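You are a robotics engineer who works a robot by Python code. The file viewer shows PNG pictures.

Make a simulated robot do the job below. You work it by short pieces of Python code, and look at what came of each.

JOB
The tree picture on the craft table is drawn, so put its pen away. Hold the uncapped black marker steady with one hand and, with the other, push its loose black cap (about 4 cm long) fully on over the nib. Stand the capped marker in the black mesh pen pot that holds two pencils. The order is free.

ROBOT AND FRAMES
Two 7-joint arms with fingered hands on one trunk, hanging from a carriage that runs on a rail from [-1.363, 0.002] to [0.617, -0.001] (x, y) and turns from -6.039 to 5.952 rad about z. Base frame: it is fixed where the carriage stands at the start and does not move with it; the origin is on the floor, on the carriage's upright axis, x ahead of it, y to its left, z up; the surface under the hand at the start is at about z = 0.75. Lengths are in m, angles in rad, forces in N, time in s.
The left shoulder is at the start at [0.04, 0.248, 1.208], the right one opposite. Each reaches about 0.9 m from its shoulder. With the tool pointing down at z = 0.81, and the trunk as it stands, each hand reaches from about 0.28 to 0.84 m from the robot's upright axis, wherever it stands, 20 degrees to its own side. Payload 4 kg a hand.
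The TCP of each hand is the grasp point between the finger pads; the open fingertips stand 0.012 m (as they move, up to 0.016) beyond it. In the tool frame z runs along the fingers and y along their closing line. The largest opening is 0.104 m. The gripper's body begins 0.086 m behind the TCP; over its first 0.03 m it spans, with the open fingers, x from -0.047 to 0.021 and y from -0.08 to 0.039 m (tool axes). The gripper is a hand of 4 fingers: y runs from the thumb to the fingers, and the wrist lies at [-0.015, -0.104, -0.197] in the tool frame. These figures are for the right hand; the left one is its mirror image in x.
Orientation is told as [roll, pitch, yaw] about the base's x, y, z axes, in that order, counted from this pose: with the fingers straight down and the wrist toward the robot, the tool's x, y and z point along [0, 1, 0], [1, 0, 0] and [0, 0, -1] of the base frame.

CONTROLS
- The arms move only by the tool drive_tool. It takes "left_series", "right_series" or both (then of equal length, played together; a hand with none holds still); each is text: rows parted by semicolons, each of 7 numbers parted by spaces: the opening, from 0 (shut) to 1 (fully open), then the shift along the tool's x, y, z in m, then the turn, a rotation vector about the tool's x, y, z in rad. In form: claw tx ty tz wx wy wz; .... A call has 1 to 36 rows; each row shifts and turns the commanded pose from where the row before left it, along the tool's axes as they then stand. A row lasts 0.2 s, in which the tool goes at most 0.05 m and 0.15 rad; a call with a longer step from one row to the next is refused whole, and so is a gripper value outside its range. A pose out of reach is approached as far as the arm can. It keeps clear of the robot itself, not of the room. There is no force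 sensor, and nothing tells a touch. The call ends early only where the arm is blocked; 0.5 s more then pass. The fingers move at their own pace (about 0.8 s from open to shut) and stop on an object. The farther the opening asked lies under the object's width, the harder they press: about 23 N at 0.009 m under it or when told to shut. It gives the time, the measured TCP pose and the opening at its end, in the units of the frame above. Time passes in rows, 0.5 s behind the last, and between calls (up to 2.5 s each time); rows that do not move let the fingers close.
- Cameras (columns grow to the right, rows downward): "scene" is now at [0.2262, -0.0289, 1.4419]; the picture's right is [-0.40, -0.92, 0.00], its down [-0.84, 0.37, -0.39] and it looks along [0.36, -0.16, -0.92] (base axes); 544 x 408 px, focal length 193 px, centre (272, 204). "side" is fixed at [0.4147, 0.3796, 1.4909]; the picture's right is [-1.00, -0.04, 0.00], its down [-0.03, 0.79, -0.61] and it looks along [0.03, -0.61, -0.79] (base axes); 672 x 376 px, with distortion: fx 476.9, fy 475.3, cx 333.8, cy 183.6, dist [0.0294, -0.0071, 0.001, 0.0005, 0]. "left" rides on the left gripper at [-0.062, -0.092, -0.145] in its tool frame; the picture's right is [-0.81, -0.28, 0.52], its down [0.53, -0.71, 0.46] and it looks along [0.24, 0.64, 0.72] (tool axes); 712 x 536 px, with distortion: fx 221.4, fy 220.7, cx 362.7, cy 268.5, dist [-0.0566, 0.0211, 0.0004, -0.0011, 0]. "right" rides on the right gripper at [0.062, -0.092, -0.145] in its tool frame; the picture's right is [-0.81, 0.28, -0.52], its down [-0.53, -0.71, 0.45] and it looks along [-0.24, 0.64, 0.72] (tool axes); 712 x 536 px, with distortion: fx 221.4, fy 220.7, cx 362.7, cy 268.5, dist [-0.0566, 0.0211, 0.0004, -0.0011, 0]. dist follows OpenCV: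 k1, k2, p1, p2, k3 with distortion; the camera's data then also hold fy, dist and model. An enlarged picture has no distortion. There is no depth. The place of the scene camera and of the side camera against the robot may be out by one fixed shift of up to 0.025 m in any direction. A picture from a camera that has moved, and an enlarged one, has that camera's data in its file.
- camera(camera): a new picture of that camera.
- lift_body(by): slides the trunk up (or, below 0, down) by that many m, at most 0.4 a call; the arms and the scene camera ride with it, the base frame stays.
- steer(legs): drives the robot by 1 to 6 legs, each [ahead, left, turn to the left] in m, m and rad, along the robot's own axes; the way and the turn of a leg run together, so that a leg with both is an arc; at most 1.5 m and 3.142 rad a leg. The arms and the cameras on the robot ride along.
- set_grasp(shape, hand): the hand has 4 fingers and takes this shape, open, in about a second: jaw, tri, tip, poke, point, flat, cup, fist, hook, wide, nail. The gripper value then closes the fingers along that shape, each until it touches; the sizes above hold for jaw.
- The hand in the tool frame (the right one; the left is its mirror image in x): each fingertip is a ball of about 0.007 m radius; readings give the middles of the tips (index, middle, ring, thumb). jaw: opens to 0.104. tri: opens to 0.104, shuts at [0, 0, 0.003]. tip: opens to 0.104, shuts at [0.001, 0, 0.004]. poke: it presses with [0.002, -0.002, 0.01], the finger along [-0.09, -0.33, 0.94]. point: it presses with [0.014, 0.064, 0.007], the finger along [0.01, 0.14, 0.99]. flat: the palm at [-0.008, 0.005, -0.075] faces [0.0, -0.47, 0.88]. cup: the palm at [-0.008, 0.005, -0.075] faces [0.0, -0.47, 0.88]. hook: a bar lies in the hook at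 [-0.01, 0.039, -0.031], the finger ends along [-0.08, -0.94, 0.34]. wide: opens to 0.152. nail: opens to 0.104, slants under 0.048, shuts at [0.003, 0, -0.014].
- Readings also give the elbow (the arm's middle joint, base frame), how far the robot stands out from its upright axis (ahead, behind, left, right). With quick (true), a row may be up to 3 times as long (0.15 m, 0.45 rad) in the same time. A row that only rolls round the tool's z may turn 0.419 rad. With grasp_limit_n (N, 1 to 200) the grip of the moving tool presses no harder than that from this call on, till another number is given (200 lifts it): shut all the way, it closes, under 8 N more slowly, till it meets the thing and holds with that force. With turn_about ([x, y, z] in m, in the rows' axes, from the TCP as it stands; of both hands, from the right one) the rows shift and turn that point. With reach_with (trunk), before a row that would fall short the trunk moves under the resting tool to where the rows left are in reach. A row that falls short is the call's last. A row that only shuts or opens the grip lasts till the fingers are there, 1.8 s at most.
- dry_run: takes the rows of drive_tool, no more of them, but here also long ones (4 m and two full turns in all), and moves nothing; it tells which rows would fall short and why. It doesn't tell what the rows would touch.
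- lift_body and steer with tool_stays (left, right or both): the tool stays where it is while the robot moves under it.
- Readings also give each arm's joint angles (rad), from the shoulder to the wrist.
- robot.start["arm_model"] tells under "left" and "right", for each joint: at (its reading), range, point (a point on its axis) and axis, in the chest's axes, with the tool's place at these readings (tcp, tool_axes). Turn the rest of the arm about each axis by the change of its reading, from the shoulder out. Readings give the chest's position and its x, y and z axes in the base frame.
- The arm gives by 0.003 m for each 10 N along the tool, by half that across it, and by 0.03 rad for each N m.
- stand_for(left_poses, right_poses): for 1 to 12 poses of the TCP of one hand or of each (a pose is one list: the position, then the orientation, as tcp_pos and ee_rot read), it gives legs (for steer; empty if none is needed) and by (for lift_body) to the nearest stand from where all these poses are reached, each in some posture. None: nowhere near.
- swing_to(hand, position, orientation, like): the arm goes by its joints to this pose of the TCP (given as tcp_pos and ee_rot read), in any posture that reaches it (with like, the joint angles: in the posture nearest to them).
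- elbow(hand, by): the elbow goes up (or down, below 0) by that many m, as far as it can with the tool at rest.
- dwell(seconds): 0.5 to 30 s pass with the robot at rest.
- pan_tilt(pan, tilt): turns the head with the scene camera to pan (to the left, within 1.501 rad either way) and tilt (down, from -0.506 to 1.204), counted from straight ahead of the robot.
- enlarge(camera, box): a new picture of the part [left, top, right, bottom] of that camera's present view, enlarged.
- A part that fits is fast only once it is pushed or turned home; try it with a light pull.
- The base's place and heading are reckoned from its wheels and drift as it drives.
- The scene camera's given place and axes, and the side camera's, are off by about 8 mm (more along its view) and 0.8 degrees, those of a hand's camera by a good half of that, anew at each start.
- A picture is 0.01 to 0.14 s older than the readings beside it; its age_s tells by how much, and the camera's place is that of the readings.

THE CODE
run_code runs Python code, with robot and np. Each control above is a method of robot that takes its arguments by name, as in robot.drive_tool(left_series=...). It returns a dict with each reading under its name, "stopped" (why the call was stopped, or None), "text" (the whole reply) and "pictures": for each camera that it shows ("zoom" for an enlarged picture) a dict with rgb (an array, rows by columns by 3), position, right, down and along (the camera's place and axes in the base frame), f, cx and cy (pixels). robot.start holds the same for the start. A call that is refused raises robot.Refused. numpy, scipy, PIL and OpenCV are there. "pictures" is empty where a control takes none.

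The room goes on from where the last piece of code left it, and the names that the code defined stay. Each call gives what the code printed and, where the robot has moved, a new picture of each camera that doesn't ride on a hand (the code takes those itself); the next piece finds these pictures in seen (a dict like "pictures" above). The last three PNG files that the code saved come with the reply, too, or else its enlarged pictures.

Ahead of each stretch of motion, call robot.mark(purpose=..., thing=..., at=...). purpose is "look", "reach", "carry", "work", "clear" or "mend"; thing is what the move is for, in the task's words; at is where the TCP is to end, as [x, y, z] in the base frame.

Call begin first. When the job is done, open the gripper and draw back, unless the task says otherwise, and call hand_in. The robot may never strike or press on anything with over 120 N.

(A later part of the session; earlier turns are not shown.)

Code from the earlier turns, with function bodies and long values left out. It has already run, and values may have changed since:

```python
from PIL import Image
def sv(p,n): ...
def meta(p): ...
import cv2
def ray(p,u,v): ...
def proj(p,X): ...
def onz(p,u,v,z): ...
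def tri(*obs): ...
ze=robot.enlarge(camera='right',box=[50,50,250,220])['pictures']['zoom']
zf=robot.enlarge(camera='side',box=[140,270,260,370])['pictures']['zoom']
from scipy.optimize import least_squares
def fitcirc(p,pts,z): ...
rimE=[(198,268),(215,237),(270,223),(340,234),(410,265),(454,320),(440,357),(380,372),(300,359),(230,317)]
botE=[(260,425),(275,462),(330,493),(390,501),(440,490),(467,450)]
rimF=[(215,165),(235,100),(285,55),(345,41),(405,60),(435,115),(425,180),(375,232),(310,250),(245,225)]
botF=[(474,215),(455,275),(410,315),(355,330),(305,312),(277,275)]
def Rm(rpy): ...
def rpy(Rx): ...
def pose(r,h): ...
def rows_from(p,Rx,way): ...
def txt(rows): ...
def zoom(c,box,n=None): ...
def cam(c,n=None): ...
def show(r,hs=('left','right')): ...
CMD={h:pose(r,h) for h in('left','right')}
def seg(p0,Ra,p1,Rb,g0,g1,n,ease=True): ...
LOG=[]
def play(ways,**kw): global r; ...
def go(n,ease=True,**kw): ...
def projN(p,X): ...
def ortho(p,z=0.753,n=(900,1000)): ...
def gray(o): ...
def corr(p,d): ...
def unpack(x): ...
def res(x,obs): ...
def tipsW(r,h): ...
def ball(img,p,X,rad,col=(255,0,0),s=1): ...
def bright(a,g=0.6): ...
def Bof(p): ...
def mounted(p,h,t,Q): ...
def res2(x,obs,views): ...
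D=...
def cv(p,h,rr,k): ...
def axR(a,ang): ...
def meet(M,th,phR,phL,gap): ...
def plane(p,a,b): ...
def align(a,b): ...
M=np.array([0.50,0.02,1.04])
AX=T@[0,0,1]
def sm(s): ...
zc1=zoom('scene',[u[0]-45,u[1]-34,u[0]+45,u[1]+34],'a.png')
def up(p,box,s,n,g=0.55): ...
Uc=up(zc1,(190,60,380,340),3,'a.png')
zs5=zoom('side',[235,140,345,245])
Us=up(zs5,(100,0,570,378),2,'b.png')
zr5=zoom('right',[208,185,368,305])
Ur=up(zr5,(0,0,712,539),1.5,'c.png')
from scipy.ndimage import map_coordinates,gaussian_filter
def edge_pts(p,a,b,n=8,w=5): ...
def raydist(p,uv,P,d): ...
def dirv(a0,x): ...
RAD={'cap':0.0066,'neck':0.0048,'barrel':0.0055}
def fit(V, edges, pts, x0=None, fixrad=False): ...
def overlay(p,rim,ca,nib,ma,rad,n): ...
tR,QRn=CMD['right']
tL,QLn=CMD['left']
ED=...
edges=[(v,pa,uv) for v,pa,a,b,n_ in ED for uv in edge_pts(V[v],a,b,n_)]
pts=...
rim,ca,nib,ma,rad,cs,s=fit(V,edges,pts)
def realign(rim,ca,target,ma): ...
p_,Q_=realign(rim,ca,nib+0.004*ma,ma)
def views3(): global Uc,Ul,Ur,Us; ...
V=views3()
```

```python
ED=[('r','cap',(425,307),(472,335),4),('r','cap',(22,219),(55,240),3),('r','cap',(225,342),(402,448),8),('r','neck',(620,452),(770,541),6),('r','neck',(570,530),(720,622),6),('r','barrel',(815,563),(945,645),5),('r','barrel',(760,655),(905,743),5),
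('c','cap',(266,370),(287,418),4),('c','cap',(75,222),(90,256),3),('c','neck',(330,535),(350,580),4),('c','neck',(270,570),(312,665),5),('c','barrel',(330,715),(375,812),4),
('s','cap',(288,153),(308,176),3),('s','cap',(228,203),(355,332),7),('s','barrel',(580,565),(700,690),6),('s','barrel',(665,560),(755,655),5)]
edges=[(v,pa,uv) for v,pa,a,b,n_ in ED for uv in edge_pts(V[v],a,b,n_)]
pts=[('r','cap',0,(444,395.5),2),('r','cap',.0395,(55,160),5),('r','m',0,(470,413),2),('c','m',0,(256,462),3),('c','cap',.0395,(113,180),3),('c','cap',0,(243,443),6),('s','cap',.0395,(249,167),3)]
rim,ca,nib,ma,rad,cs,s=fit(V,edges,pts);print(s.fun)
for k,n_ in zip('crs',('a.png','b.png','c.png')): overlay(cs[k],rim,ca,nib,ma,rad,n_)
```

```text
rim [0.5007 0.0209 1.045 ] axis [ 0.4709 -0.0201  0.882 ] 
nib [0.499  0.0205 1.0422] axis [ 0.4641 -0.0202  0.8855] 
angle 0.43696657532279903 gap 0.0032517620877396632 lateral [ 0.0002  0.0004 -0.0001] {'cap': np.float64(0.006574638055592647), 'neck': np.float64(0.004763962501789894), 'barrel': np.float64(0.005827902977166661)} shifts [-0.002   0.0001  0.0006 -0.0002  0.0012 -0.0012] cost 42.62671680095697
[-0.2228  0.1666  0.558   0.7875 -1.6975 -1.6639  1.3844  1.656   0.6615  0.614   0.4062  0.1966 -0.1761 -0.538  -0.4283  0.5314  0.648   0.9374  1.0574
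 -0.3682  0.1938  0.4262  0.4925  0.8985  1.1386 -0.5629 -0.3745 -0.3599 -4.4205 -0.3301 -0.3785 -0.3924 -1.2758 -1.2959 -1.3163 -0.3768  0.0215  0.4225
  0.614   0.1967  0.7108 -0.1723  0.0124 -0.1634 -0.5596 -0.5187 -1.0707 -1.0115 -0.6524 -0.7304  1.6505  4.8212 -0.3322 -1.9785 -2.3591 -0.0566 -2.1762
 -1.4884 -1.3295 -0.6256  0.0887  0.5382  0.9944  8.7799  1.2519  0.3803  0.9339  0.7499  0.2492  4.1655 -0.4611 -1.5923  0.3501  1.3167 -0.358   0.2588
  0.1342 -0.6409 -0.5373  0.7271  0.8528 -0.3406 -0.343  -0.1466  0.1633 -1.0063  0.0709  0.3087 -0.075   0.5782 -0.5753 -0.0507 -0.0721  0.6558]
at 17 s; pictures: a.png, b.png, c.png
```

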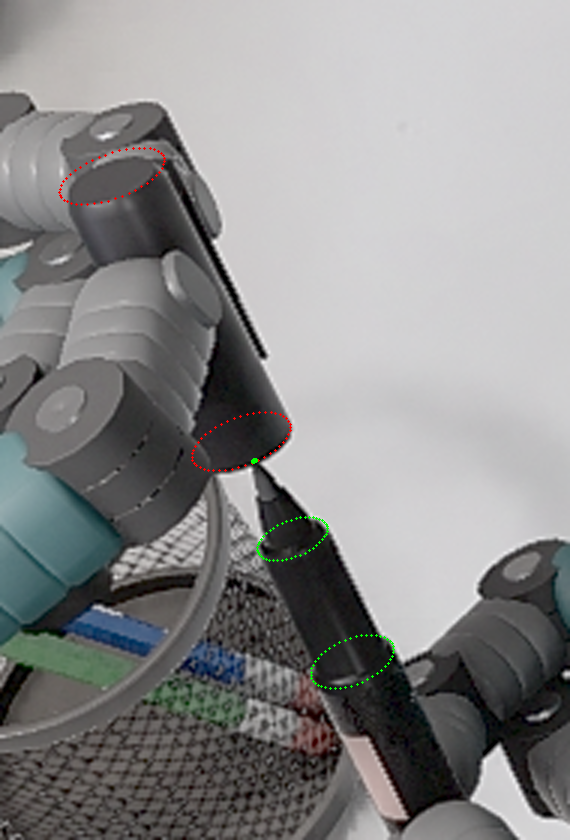

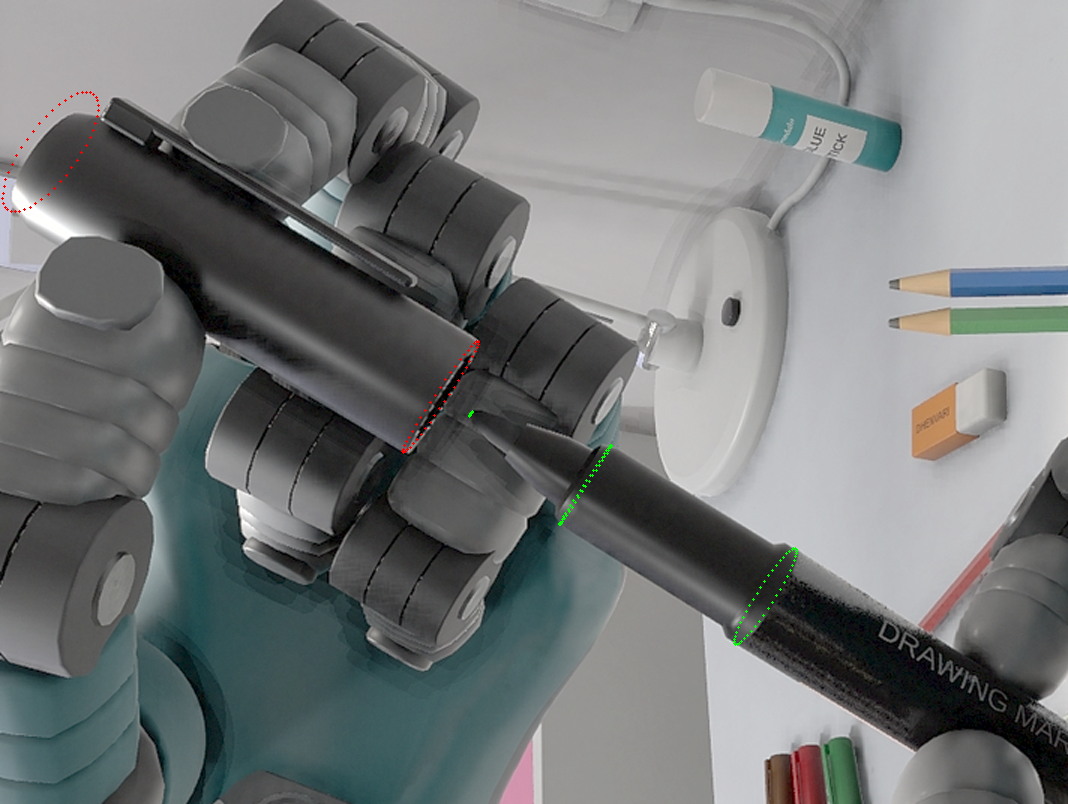

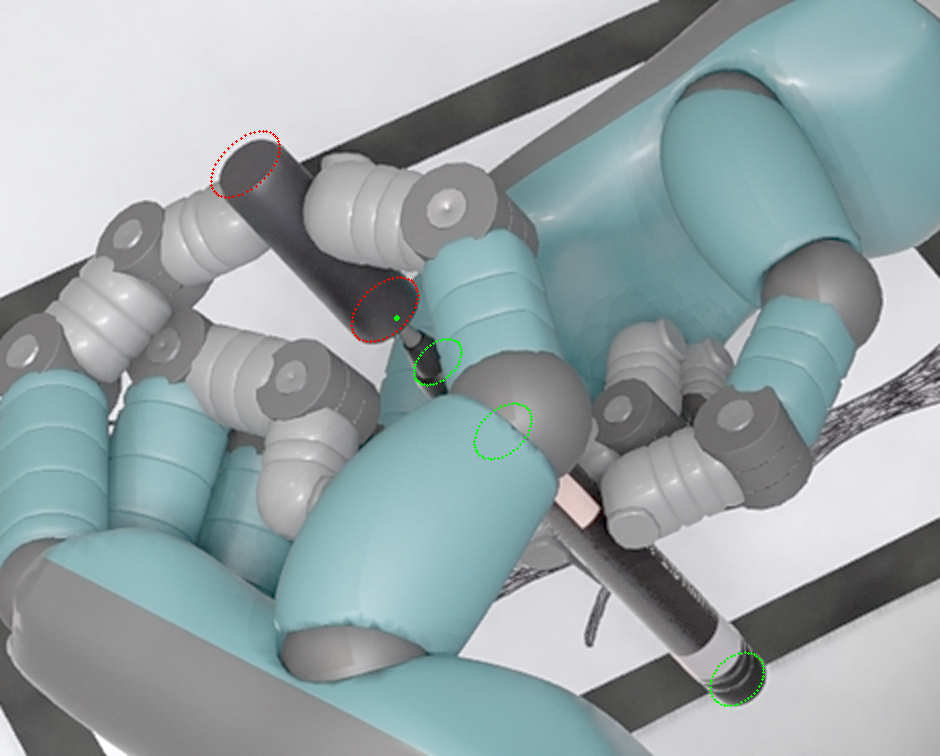

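```python
off=rim-nib;lat=off-(off@ma)*ma;gap0=off@ma
Pb=CMD['left'][0]-lat;Qb=CMD['left'][1];MA=ma.copy();NIBW=nib.copy()
play({'left':[(0,Pb-MA*d,Qb) for d in(.004,.009,.013,.016,.019,.023,.027)]})
V=views3()
def mark_s(p,n):
    img=p['rgb'].copy()
    for s_ in np.arange(0,.0451,.005):
        u,v=proj(p,NIBW-MA*s_);cv2.circle(img,(int(u),int(v)),2,(0,255,0),-1)
    Image.fromarray(img).save(n)
```

```text
t 19.1 stopped None
left [0.5014, 0.0092, 1.0417] [-1.782, 0.408, -0.106] open 0.0065 
  tips [[-0.003, 0.0101, -0.0132], [0.01, -0.0021, -0.0582], [0.0246, -0.0037, -0.0662], [-0.0025, -0.0129, -0.016]] 
  q [0.087, 0.229, -0.239, 2.044, 1.208, -0.848, 1.229] elbow [0.0983, 0.3134, 0.8949]
chest [-0.0004, -0.0004, 1.2076]
at 19 s; pictures: scene, side, a.png, b.png, c.png
```

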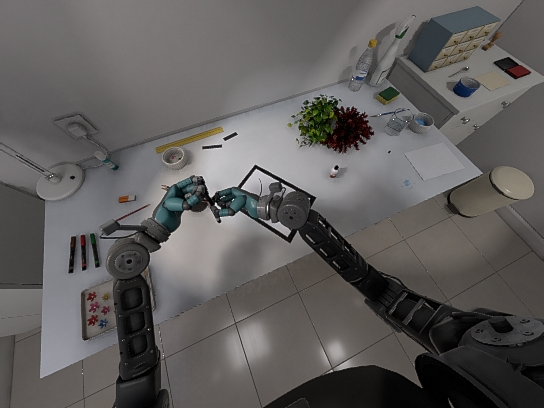

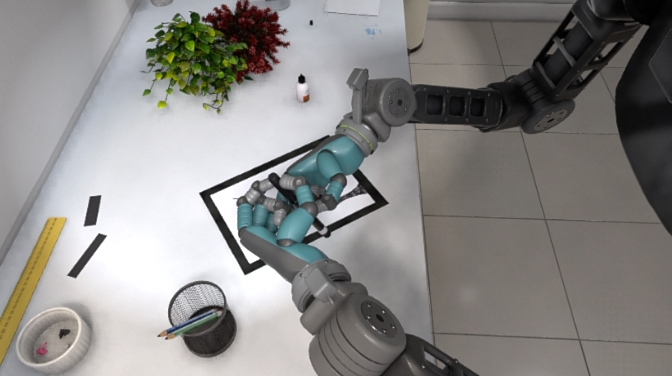

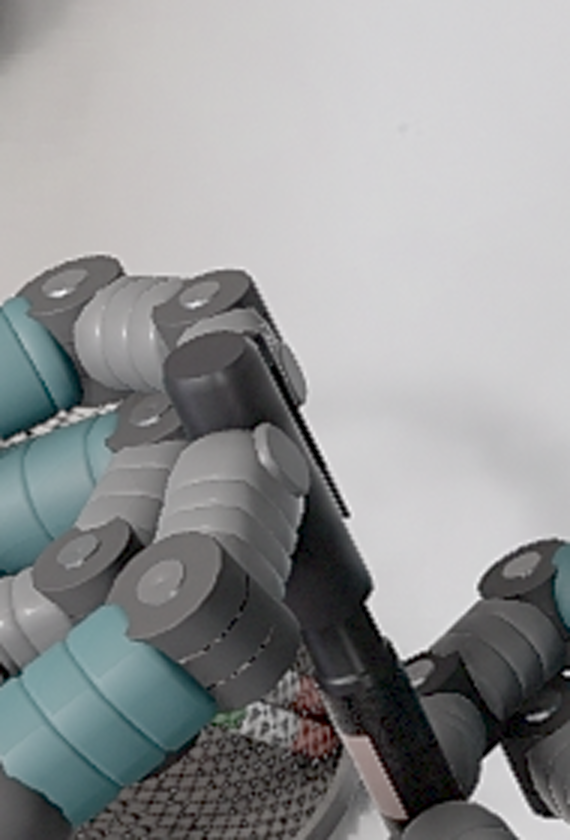

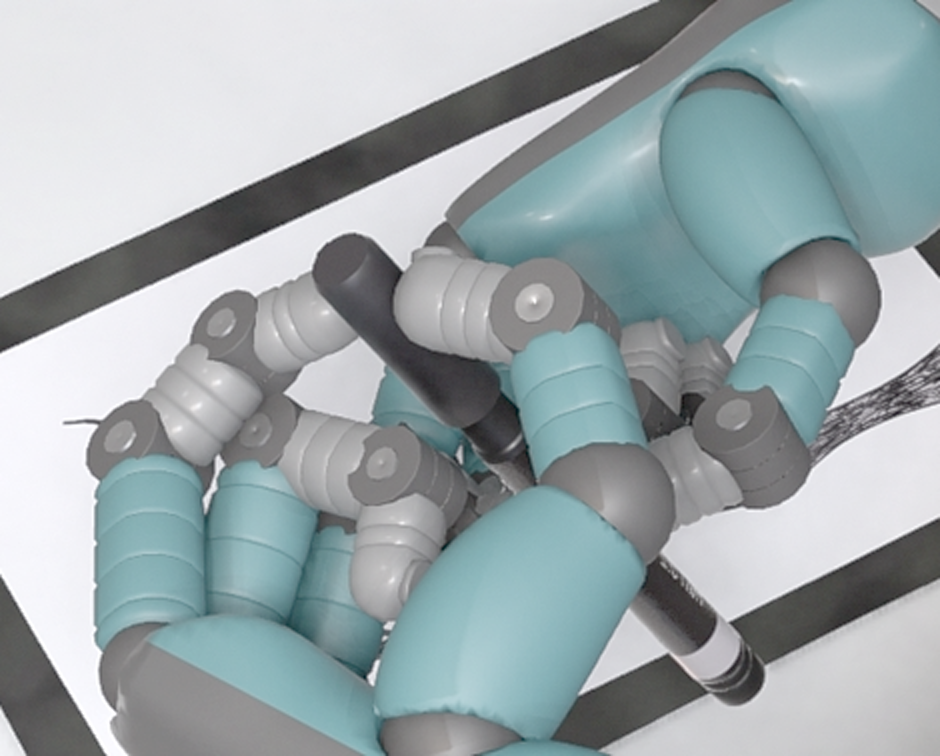

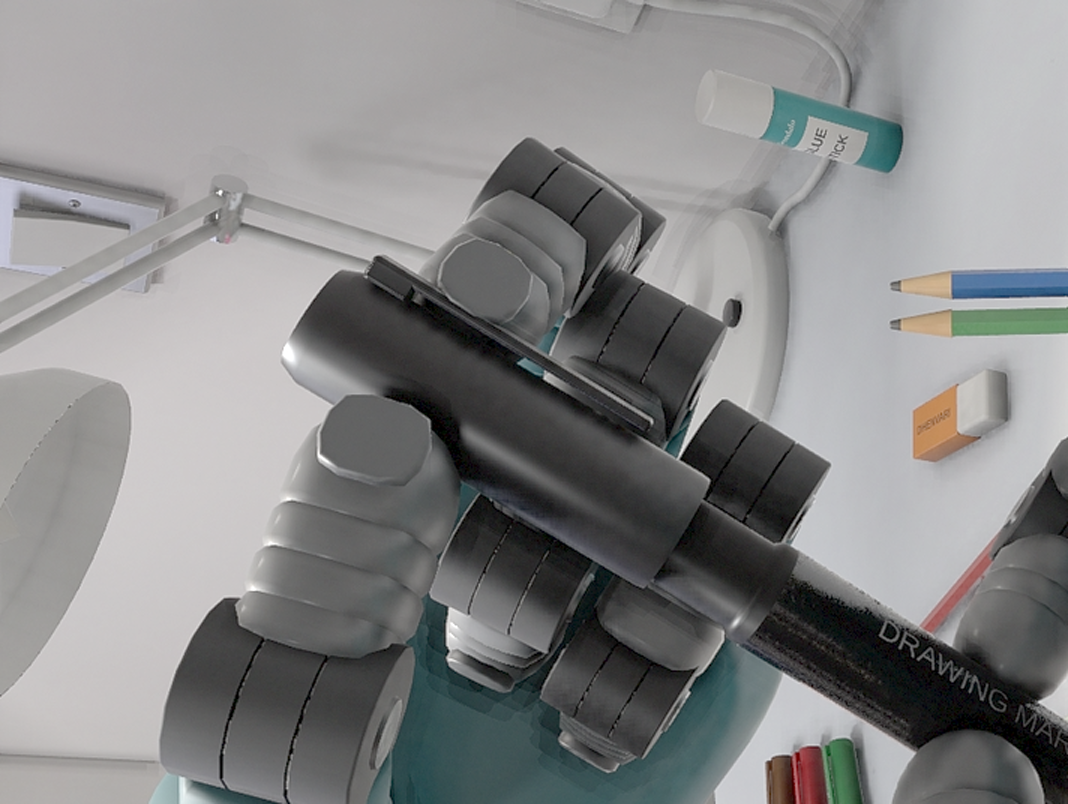

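```python
ds=(.030,.033,.0355,.0375,.0395)
play({'left':[(0,Pb-MA*d,Qb) for d in ds],'right':[(0,*CMD['right']) for d in ds]},grasp_limit_n=12)
V=views3()
```

```text
t 20.6 stopped None
left [0.4962, 0.0085, 1.0322] [-1.782, 0.408, -0.104] open 0.0072 
  tips [[-0.0029, 0.0085, -0.0142], [0.01, -0.0021, -0.0582], [0.0246, -0.0037, -0.0662], [-0.0025, -0.0129, -0.016]] 
  q [0.059, 0.234, -0.241, 2.046, 1.22, -0.834, 1.201] elbow [0.0905, 0.3149, 0.8917]
right [0.4704, 0.0351, 0.9792] [1.605, 0.482, 0.0] open 0.0053 
  tips [[0.0041, 0.0078, -0.0144], [-0.0089, -0.0031, -0.0572], [-0.0255, -0.0038, -0.0654], [0.0025, -0.0121, -0.0148]] 
  q [0.007, 0.223, -0.377, 2.089, 0.892, -0.838, 1.37] elbow [0.0726, -0.307, 0.8886]
chest [-0.0005, -0.0004, 1.2076]
at 21 s; pictures: scene, side, a.png, b.png, c.png
```

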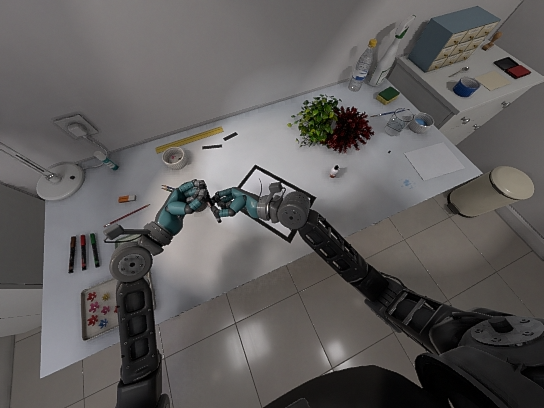

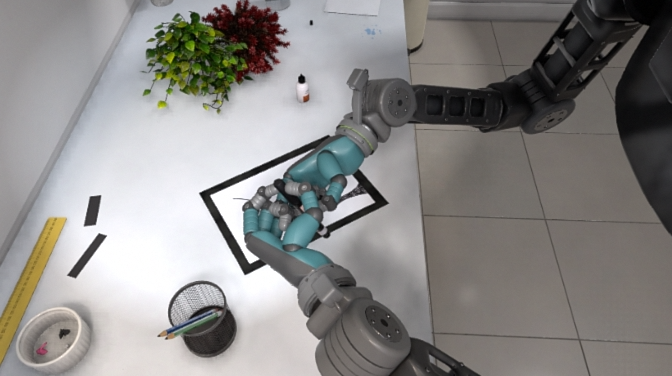

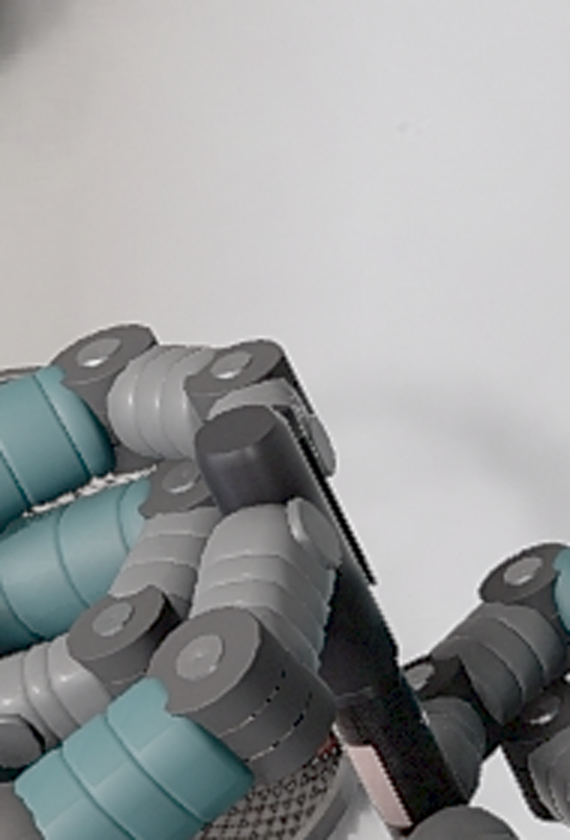

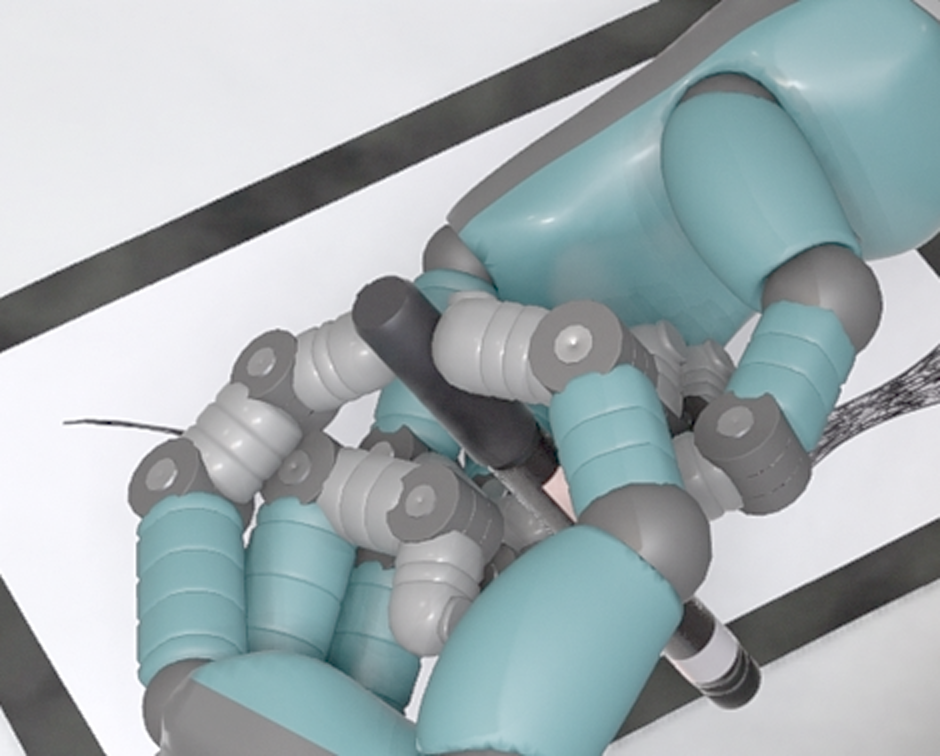

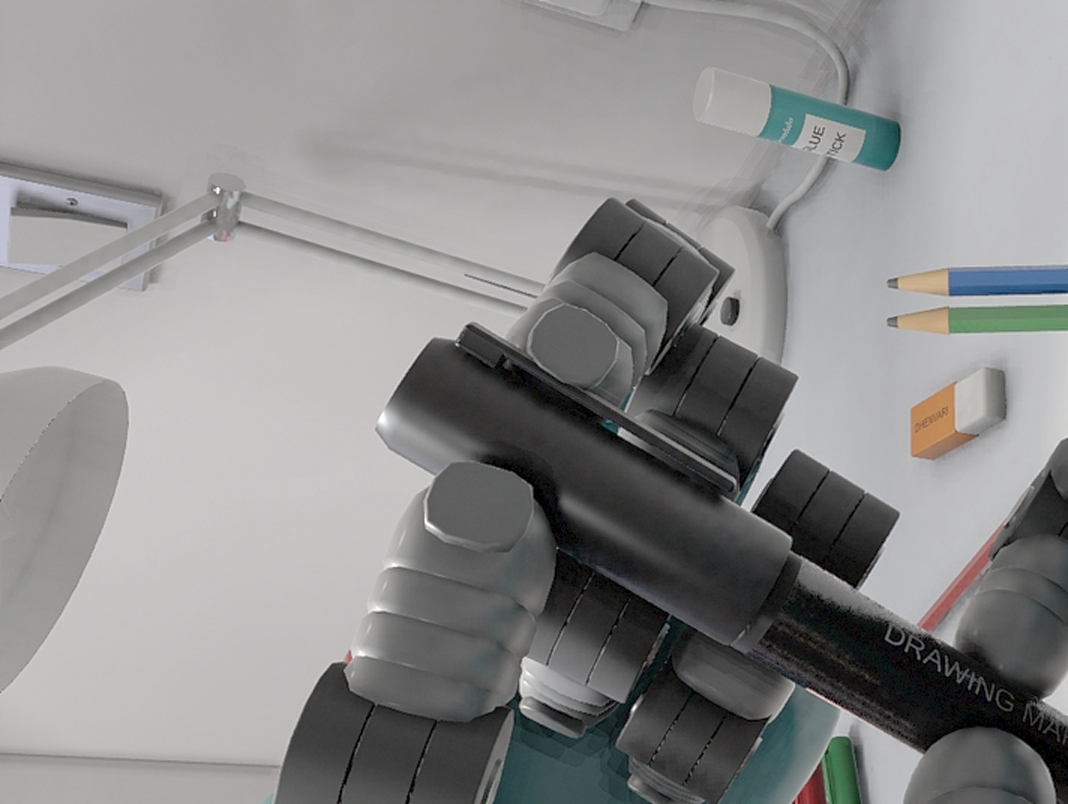

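```python
za1=zoom('right',[305,245,365,305]);U1=up(za1,(100,60,600,500),2,'a.png',0.45)
zb1=zoom('scene',[55,225,115,280]);U2=up(zb1,(100,30,450,380),2.5,'b.png',0.6)
zc2=zoom('right',[325,290,365,345]);U3=up(zc2,(150,0,550,536),1.5,'c.png',0.5)
```

```text
at 21 s; pictures: a.png, b.png, c.png
```

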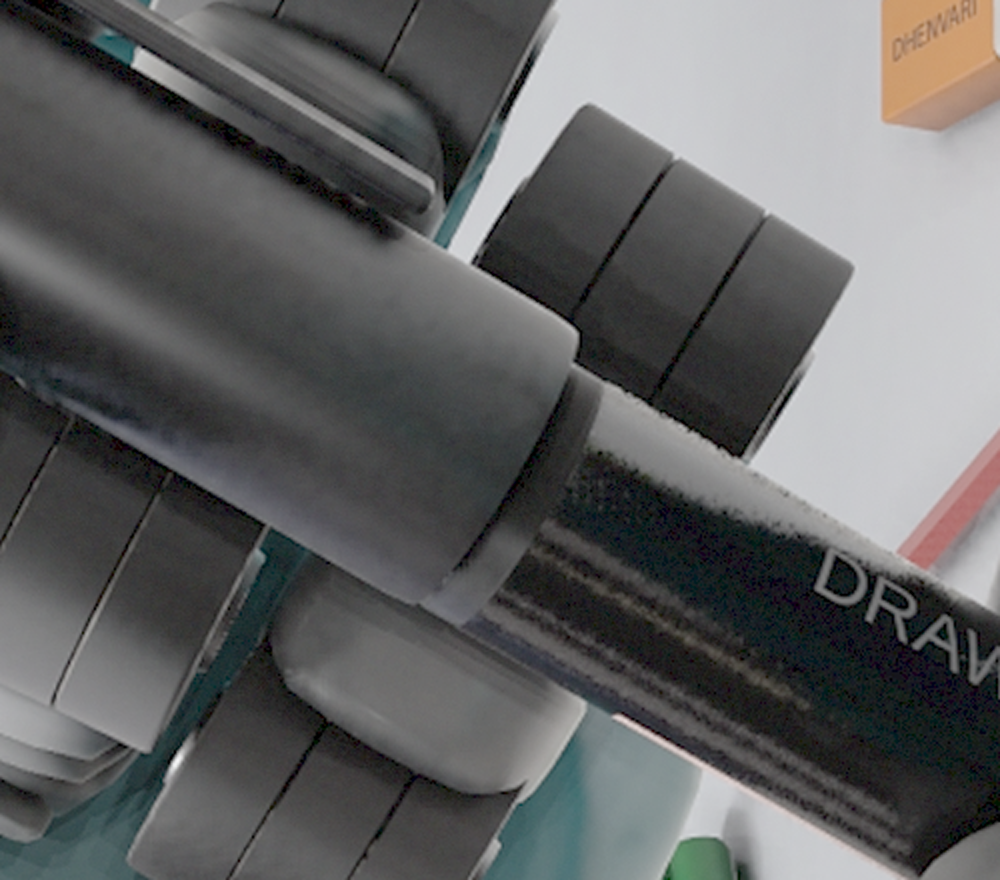

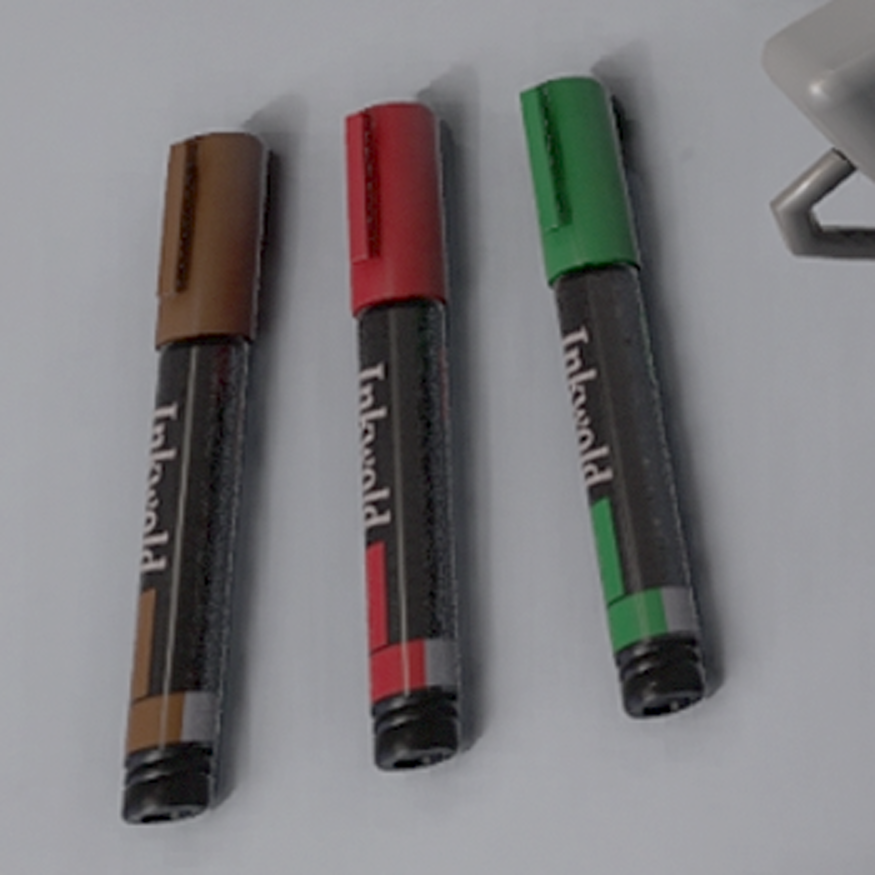

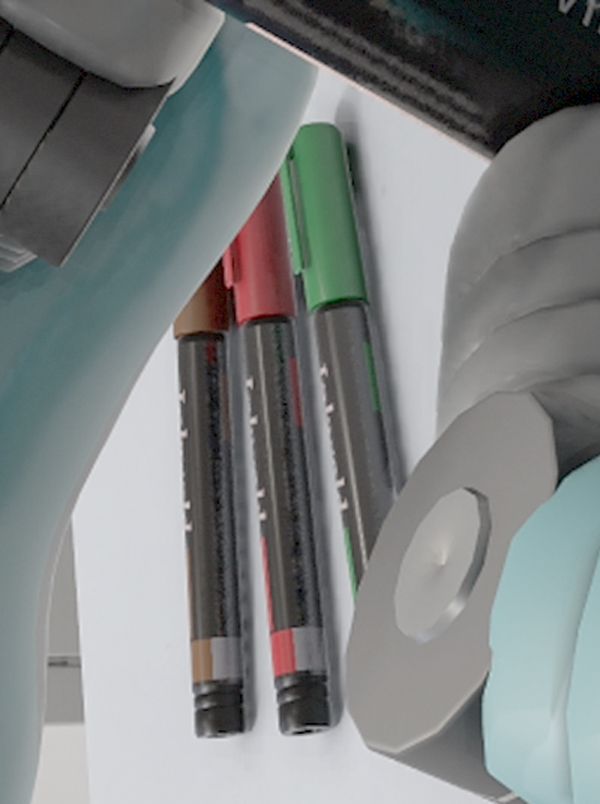

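```python
def along(p,u,v):
    o,d=ray(p,u,v);A=np.stack([d,MA],1);t=np.linalg.lstsq(A,NIBW-o,rcond=None)[0];return t[1]
cr_=corr(V['r'],np.r_[0,0,0,s.x[13:15],0])
for name,uv in(('rim0',(444,395.5)),('rim1',(680,535)),('rim2',(762,592)),('shoulder start0',(751,587)),('label0',(770,599)),('label2',(775,604)),('D0',(878,632)),('D2',(885,636)),('thumb0',(100,283)),('thumb1',(374,438)),('thumb2',(478,506)),('end1',(312,313)),('end2',(406,384))):
    print(name,round(along(cr_,*uv)*1000,2))
for l in LOG[-4:]: print(l['right_tcp_pos'],l['right_ee_rot'],l['right_joint angles'],l['left_tcp_pos'])
```

```text
rim0 -3.0
rim1 23.73
rim2 34.03
shoulder start0 32.78
label0 35.14
label2 35.86
D0 46.8
D2 47.68
thumb0 -33.81
thumb1 -6.19
thumb2 5.47
end1 -17.26
end2 -6.54
[0.4703, 0.0354, 0.9798] [1.605, 0.482, 0.0] [0.007, 0.223, -0.377, 2.091, 0.89, -0.84, 1.374] [0.5164, 0.0044, 1.0735]
[0.4705, 0.0352, 0.9797] [1.605, 0.482, 0.0] [0.009, 0.225, -0.377, 2.089, 0.892, -0.838, 1.372] [0.5144, 0.0093, 1.0669]
[0.4718, 0.0356, 0.9812] [1.605, 0.482, 0.0] [0.009, 0.223, -0.377, 2.089, 0.892, -0.838, 1.372] [0.5014, 0.0092, 1.0417]
[0.4704, 0.0351, 0.9792] [1.605, 0.482, 0.0] [0.007, 0.223, -0.377, 2.089, 0.892, -0.838, 1.37] [0.4962, 0.0085, 1.0322]
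at 21 s; pictures: none, as the robot has not moved
```

```python
ds=(.041,.0425,.0437)
play({'left':[(0,Pb-MA*d,Qb) for d in ds],'right':[(0,*CMD['right']) for d in ds]},grasp_limit_n=16)
V=views3()
za2=zoom('right',[305,245,365,305]);U1=up(za2,(100,60,600,500),2,'a.png',0.45)
```

```text
t 21.4 stopped None
left [0.4952, 0.0084, 1.03] [-1.781, 0.406, -0.104] open 0.0071 
  tips [[-0.0039, 0.0095, -0.0124], [0.01, -0.0021, -0.0582], [0.0246, -0.0037, -0.0662], [-0.0029, -0.0135, -0.0155]] 
  q [0.054, 0.234, -0.243, 2.046, 1.223, -0.831, 1.192] elbow [0.0885, 0.3168, 0.8938]
right [0.4713, 0.035, 0.9779] [1.607, 0.484, 0.0] open 0.0049 
  tips [[0.0041, 0.0078, -0.0144], [-0.0089, -0.0031, -0.0572], [-0.0255, -0.0038, -0.0654], [0.0025, -0.0121, -0.0148]] 
  q [0.005, 0.225, -0.377, 2.087, 0.894, -0.836, 1.368] elbow [0.0694, -0.31, 0.8877]
chest [-0.0005, -0.0004, 1.2076]
at 21 s; pictures: scene, side, b.png, c.png, a.png
```

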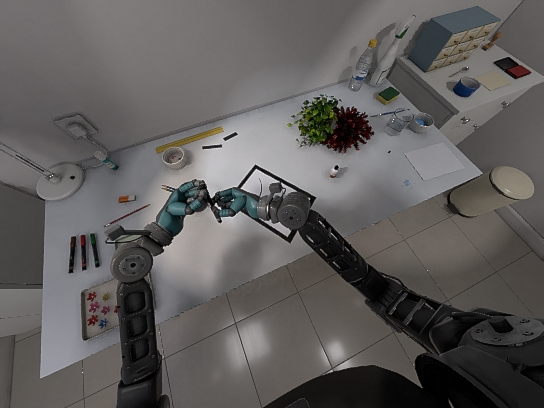

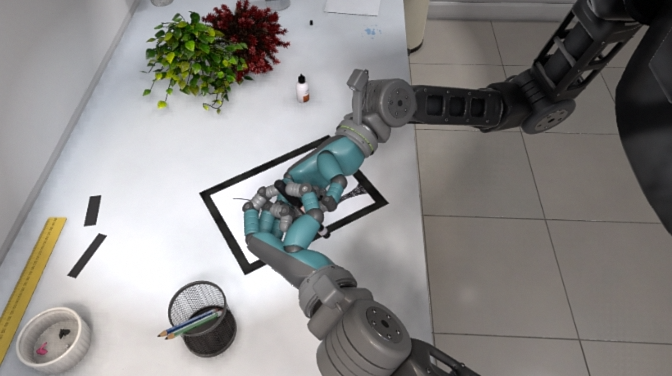

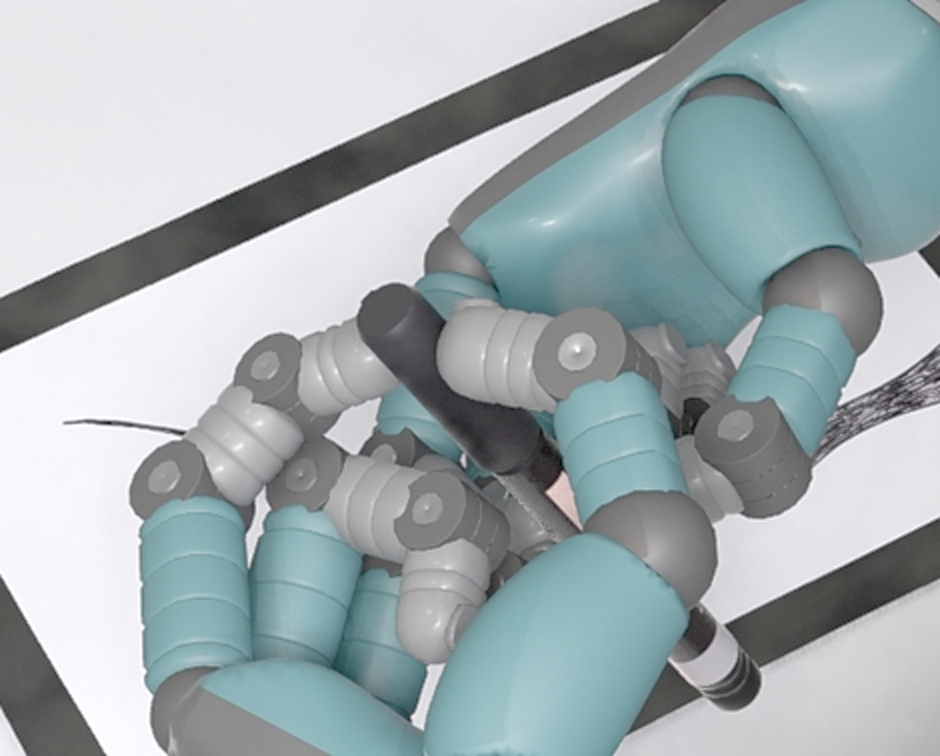

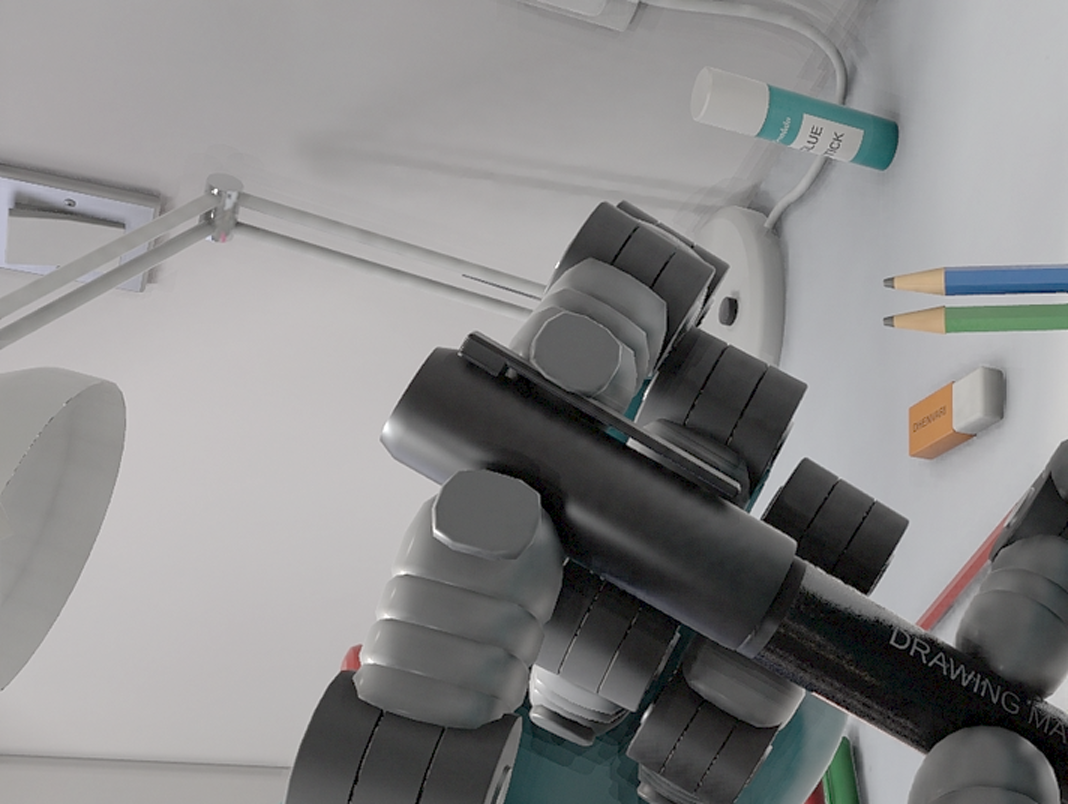

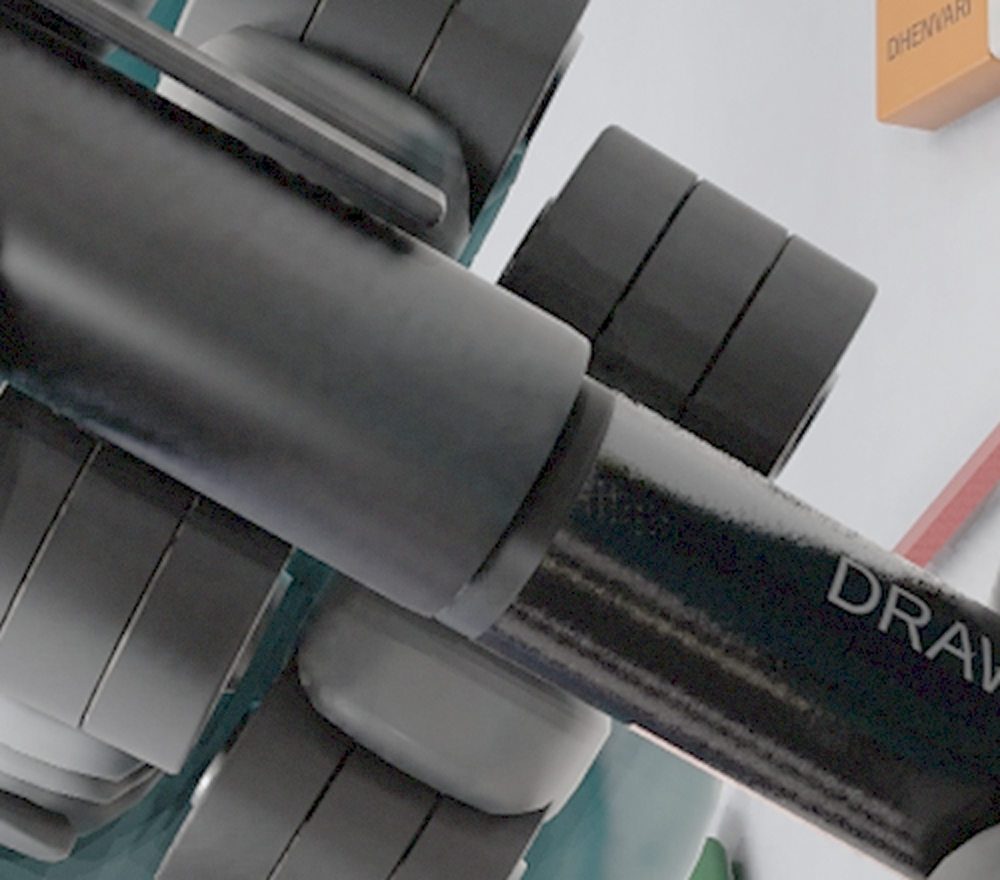

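```python
ds=(.040,.037,.034)
play({'left':[(0,Pb-MA*d,Qb) for d in ds],'right':[(0,*CMD['right']) for d in ds]},grasp_limit_n=10)
V=views3()
za3=zoom('right',[305,245,365,305]);U1=up(za3,(100,60,600,500),2,'a.png',0.45)
E_=cv(ze,'right',robot.start,0);F_=corr(zf,D['side'])
print('bot',fitcirc(E_,botE,0.754),fitcirc(F_,botF,0.754))
for z in (0.835,0.84,0.845,0.85): print(z,fitcirc(E_,rimE,z),fitcirc(F_,rimF,z))
print('green tip',tri((E_,160,46),(F_,206,260)),'blue tip',tri((E_,196,48),(F_,178,250)))
print('green bot',tri((E_,405,480),(F_,415,160)),'blue bot',tri((E_,425,473),(F_,398,151)))
```

```text
t 22.5 stopped None
left [0.4991, 0.0072, 1.0364] [-1.781, 0.411, -0.108] open 0.0072 
  tips [[-0.0035, 0.0083, -0.0145], [0.01, -0.0021, -0.0582], [0.0246, -0.0037, -0.0662], [-0.0025, -0.016, -0.0141]] 
  q [0.072, 0.232, -0.243, 2.044, 1.213, -0.841, 1.213] elbow [0.0924, 0.3186, 0.8912]
right [0.4712, 0.0359, 0.981] [1.607, 0.484, 0.002] open 0.0044 
  tips [[0.0116, 0.0084, -0.0135], [-0.0089, -0.0031, -0.0572], [-0.0255, -0.0038, -0.0654], [0.0045, -0.0134, -0.0148]] 
  q [0.01, 0.223, -0.375, 2.087, 0.892, -0.841, 1.375] elbow [0.0713, -0.307, 0.8872]
chest [-0.0005, -0.0004, 1.2076]
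bot (array([0.6263, 0.0997, 0.0416]), np.float64(0.00012077781444889274)) (array([0.6276, 0.0983, 0.0418]), np.float64(0.00040299376426641137))
0.835 (array([0.635 , 0.1081, 0.0438]), np.float64(0.0023843337682863466)) (array([0.6297, 0.0946, 0.0425]), np.float64(0.0009511115973687076))
0.84 (array([0.6311, 0.1038, 0.0431]), np.float64(0.002346251634913449)) (array([0.6281, 0.0967, 0.0422]), np.float64(0.0009439250894017967))
0.845 (array([0.6273, 0.0994, 0.0424]), np.float64(0.002308169501606859)) (array([0.6265, 0.0988, 0.0418]), np.float64(0.000936738581273168))
0.85 (array([0.6234, 0.095 , 0.0417]), np.float64(0.002270087367811306)) (array([0.6249, 0.1009, 0.0415]), np.float64(0.0009295520732152812))
green tip (array([0.6407, 0.1647, 0.8993]), array([0., 0.])) blue tip (array([0.6509, 0.1618, 0.8996]), array([0., 0.]))
green bot (array([0.6141, 0.0697, 0.7585]), array([0.0006, 0.0006])) blue bot (array([0.6224, 0.0664, 0.7603]), array([0.0002, 0.0002]))
at 23 s; pictures: scene, side, b.png, c.png, a.png
```

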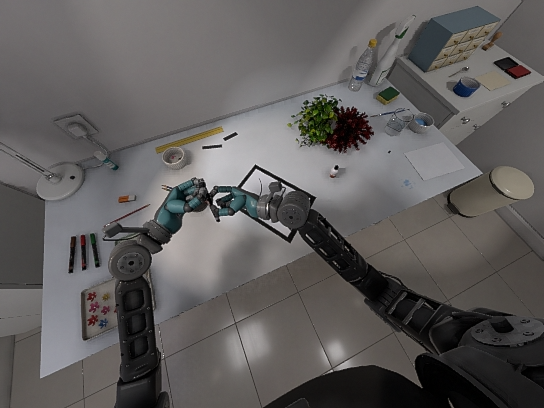

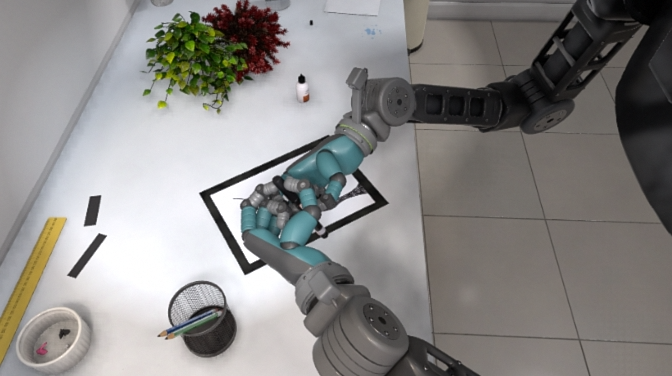

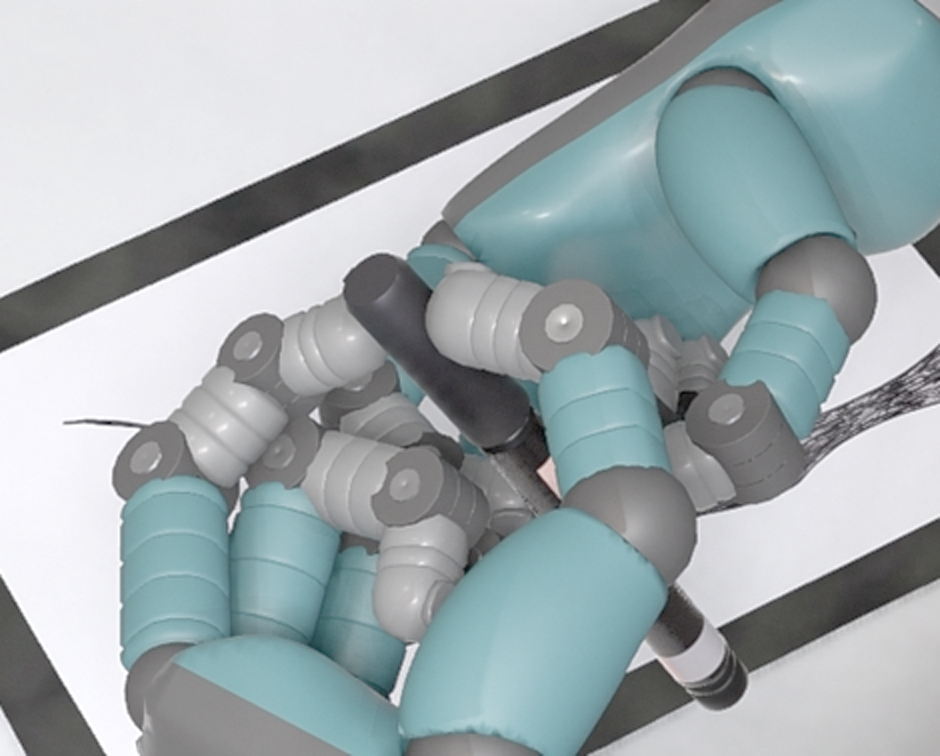

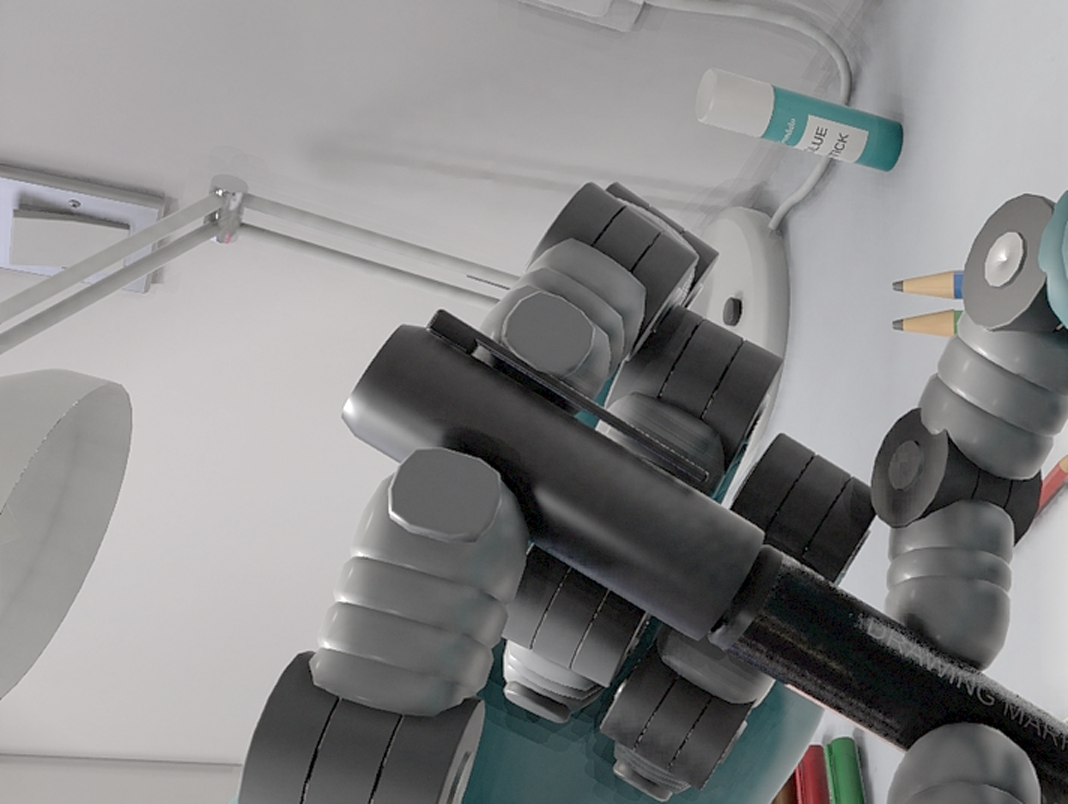

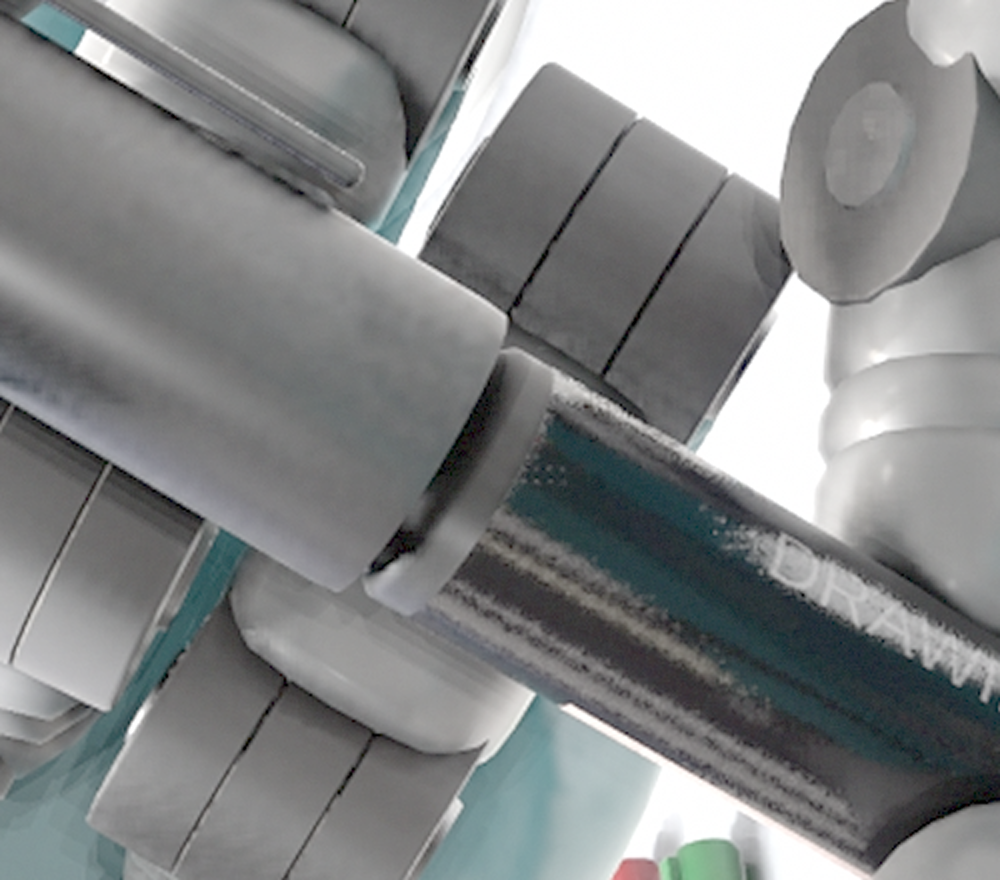

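```python
cr_=corr(V['r'],np.r_[0,0,0,s.x[13:15],0])
for name,uv in(('rim',(734,587)),('label',(755,603)),('D',(866,630))): print(name,round(along(cr_,*uv)*1000,2))
ED=[('r','cap',(715,502),(758,528),4),('r','cap',(352,435),(395,460),3),('r','cap',(535,546),(690,634),8),('r','barrel',(800,566),(870,607),5),('r','barrel',(770,672),(895,744),5)]
for e_ in ED:
    P=np.array(edge_pts(V['r'],*e_[2:]));print(e_[1],np.degrees(np.arctan(np.polyfit(P[:,0],P[:,1],1)[0])),P[0],P[-1])
U2c=corr(U2,D['scene'])
zz=0.758
for nm,a,b,c in(('red',(390,108),(400,305),(415,765)),('green',(562,82),(596,272),(663,710))):
    A,B,C=[onz(U2c,*q,zz) for q in(a,b,c)];print(nm,np.linalg.norm(A-B),np.linalg.norm(B-C))
zq=zoom('scene',[72,235,102,257]);up(zq,(180,100,400,260),5,'a.png',0.5)
Ul=up(zoom('left',[305,255,405,355]),(0,0,712,536),1.3,'b.png')
```

```text
rim 31.28
label 34.03
D 45.58
cap 31.499510136911553 [715.6468 500.9303] [758.5174 527.1443]
cap 32.4657984885143 [352.8796 433.4871] [394.8743 460.2161]
cap 30.830530733525787 [535.3703 545.3478] [688.6423 636.3915]
barrel 31.696338450702434 [801.5162 563.4113] [870.6318 605.9214]
barrel 28.74221394356168 [768.1283 675.2495] [894.8752 744.2166]
red 0.041864695173516854 0.09044990660478767
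green 0.04238219839322337 0.09029493240710136
at 23 s; pictures: a.png, b.png
```

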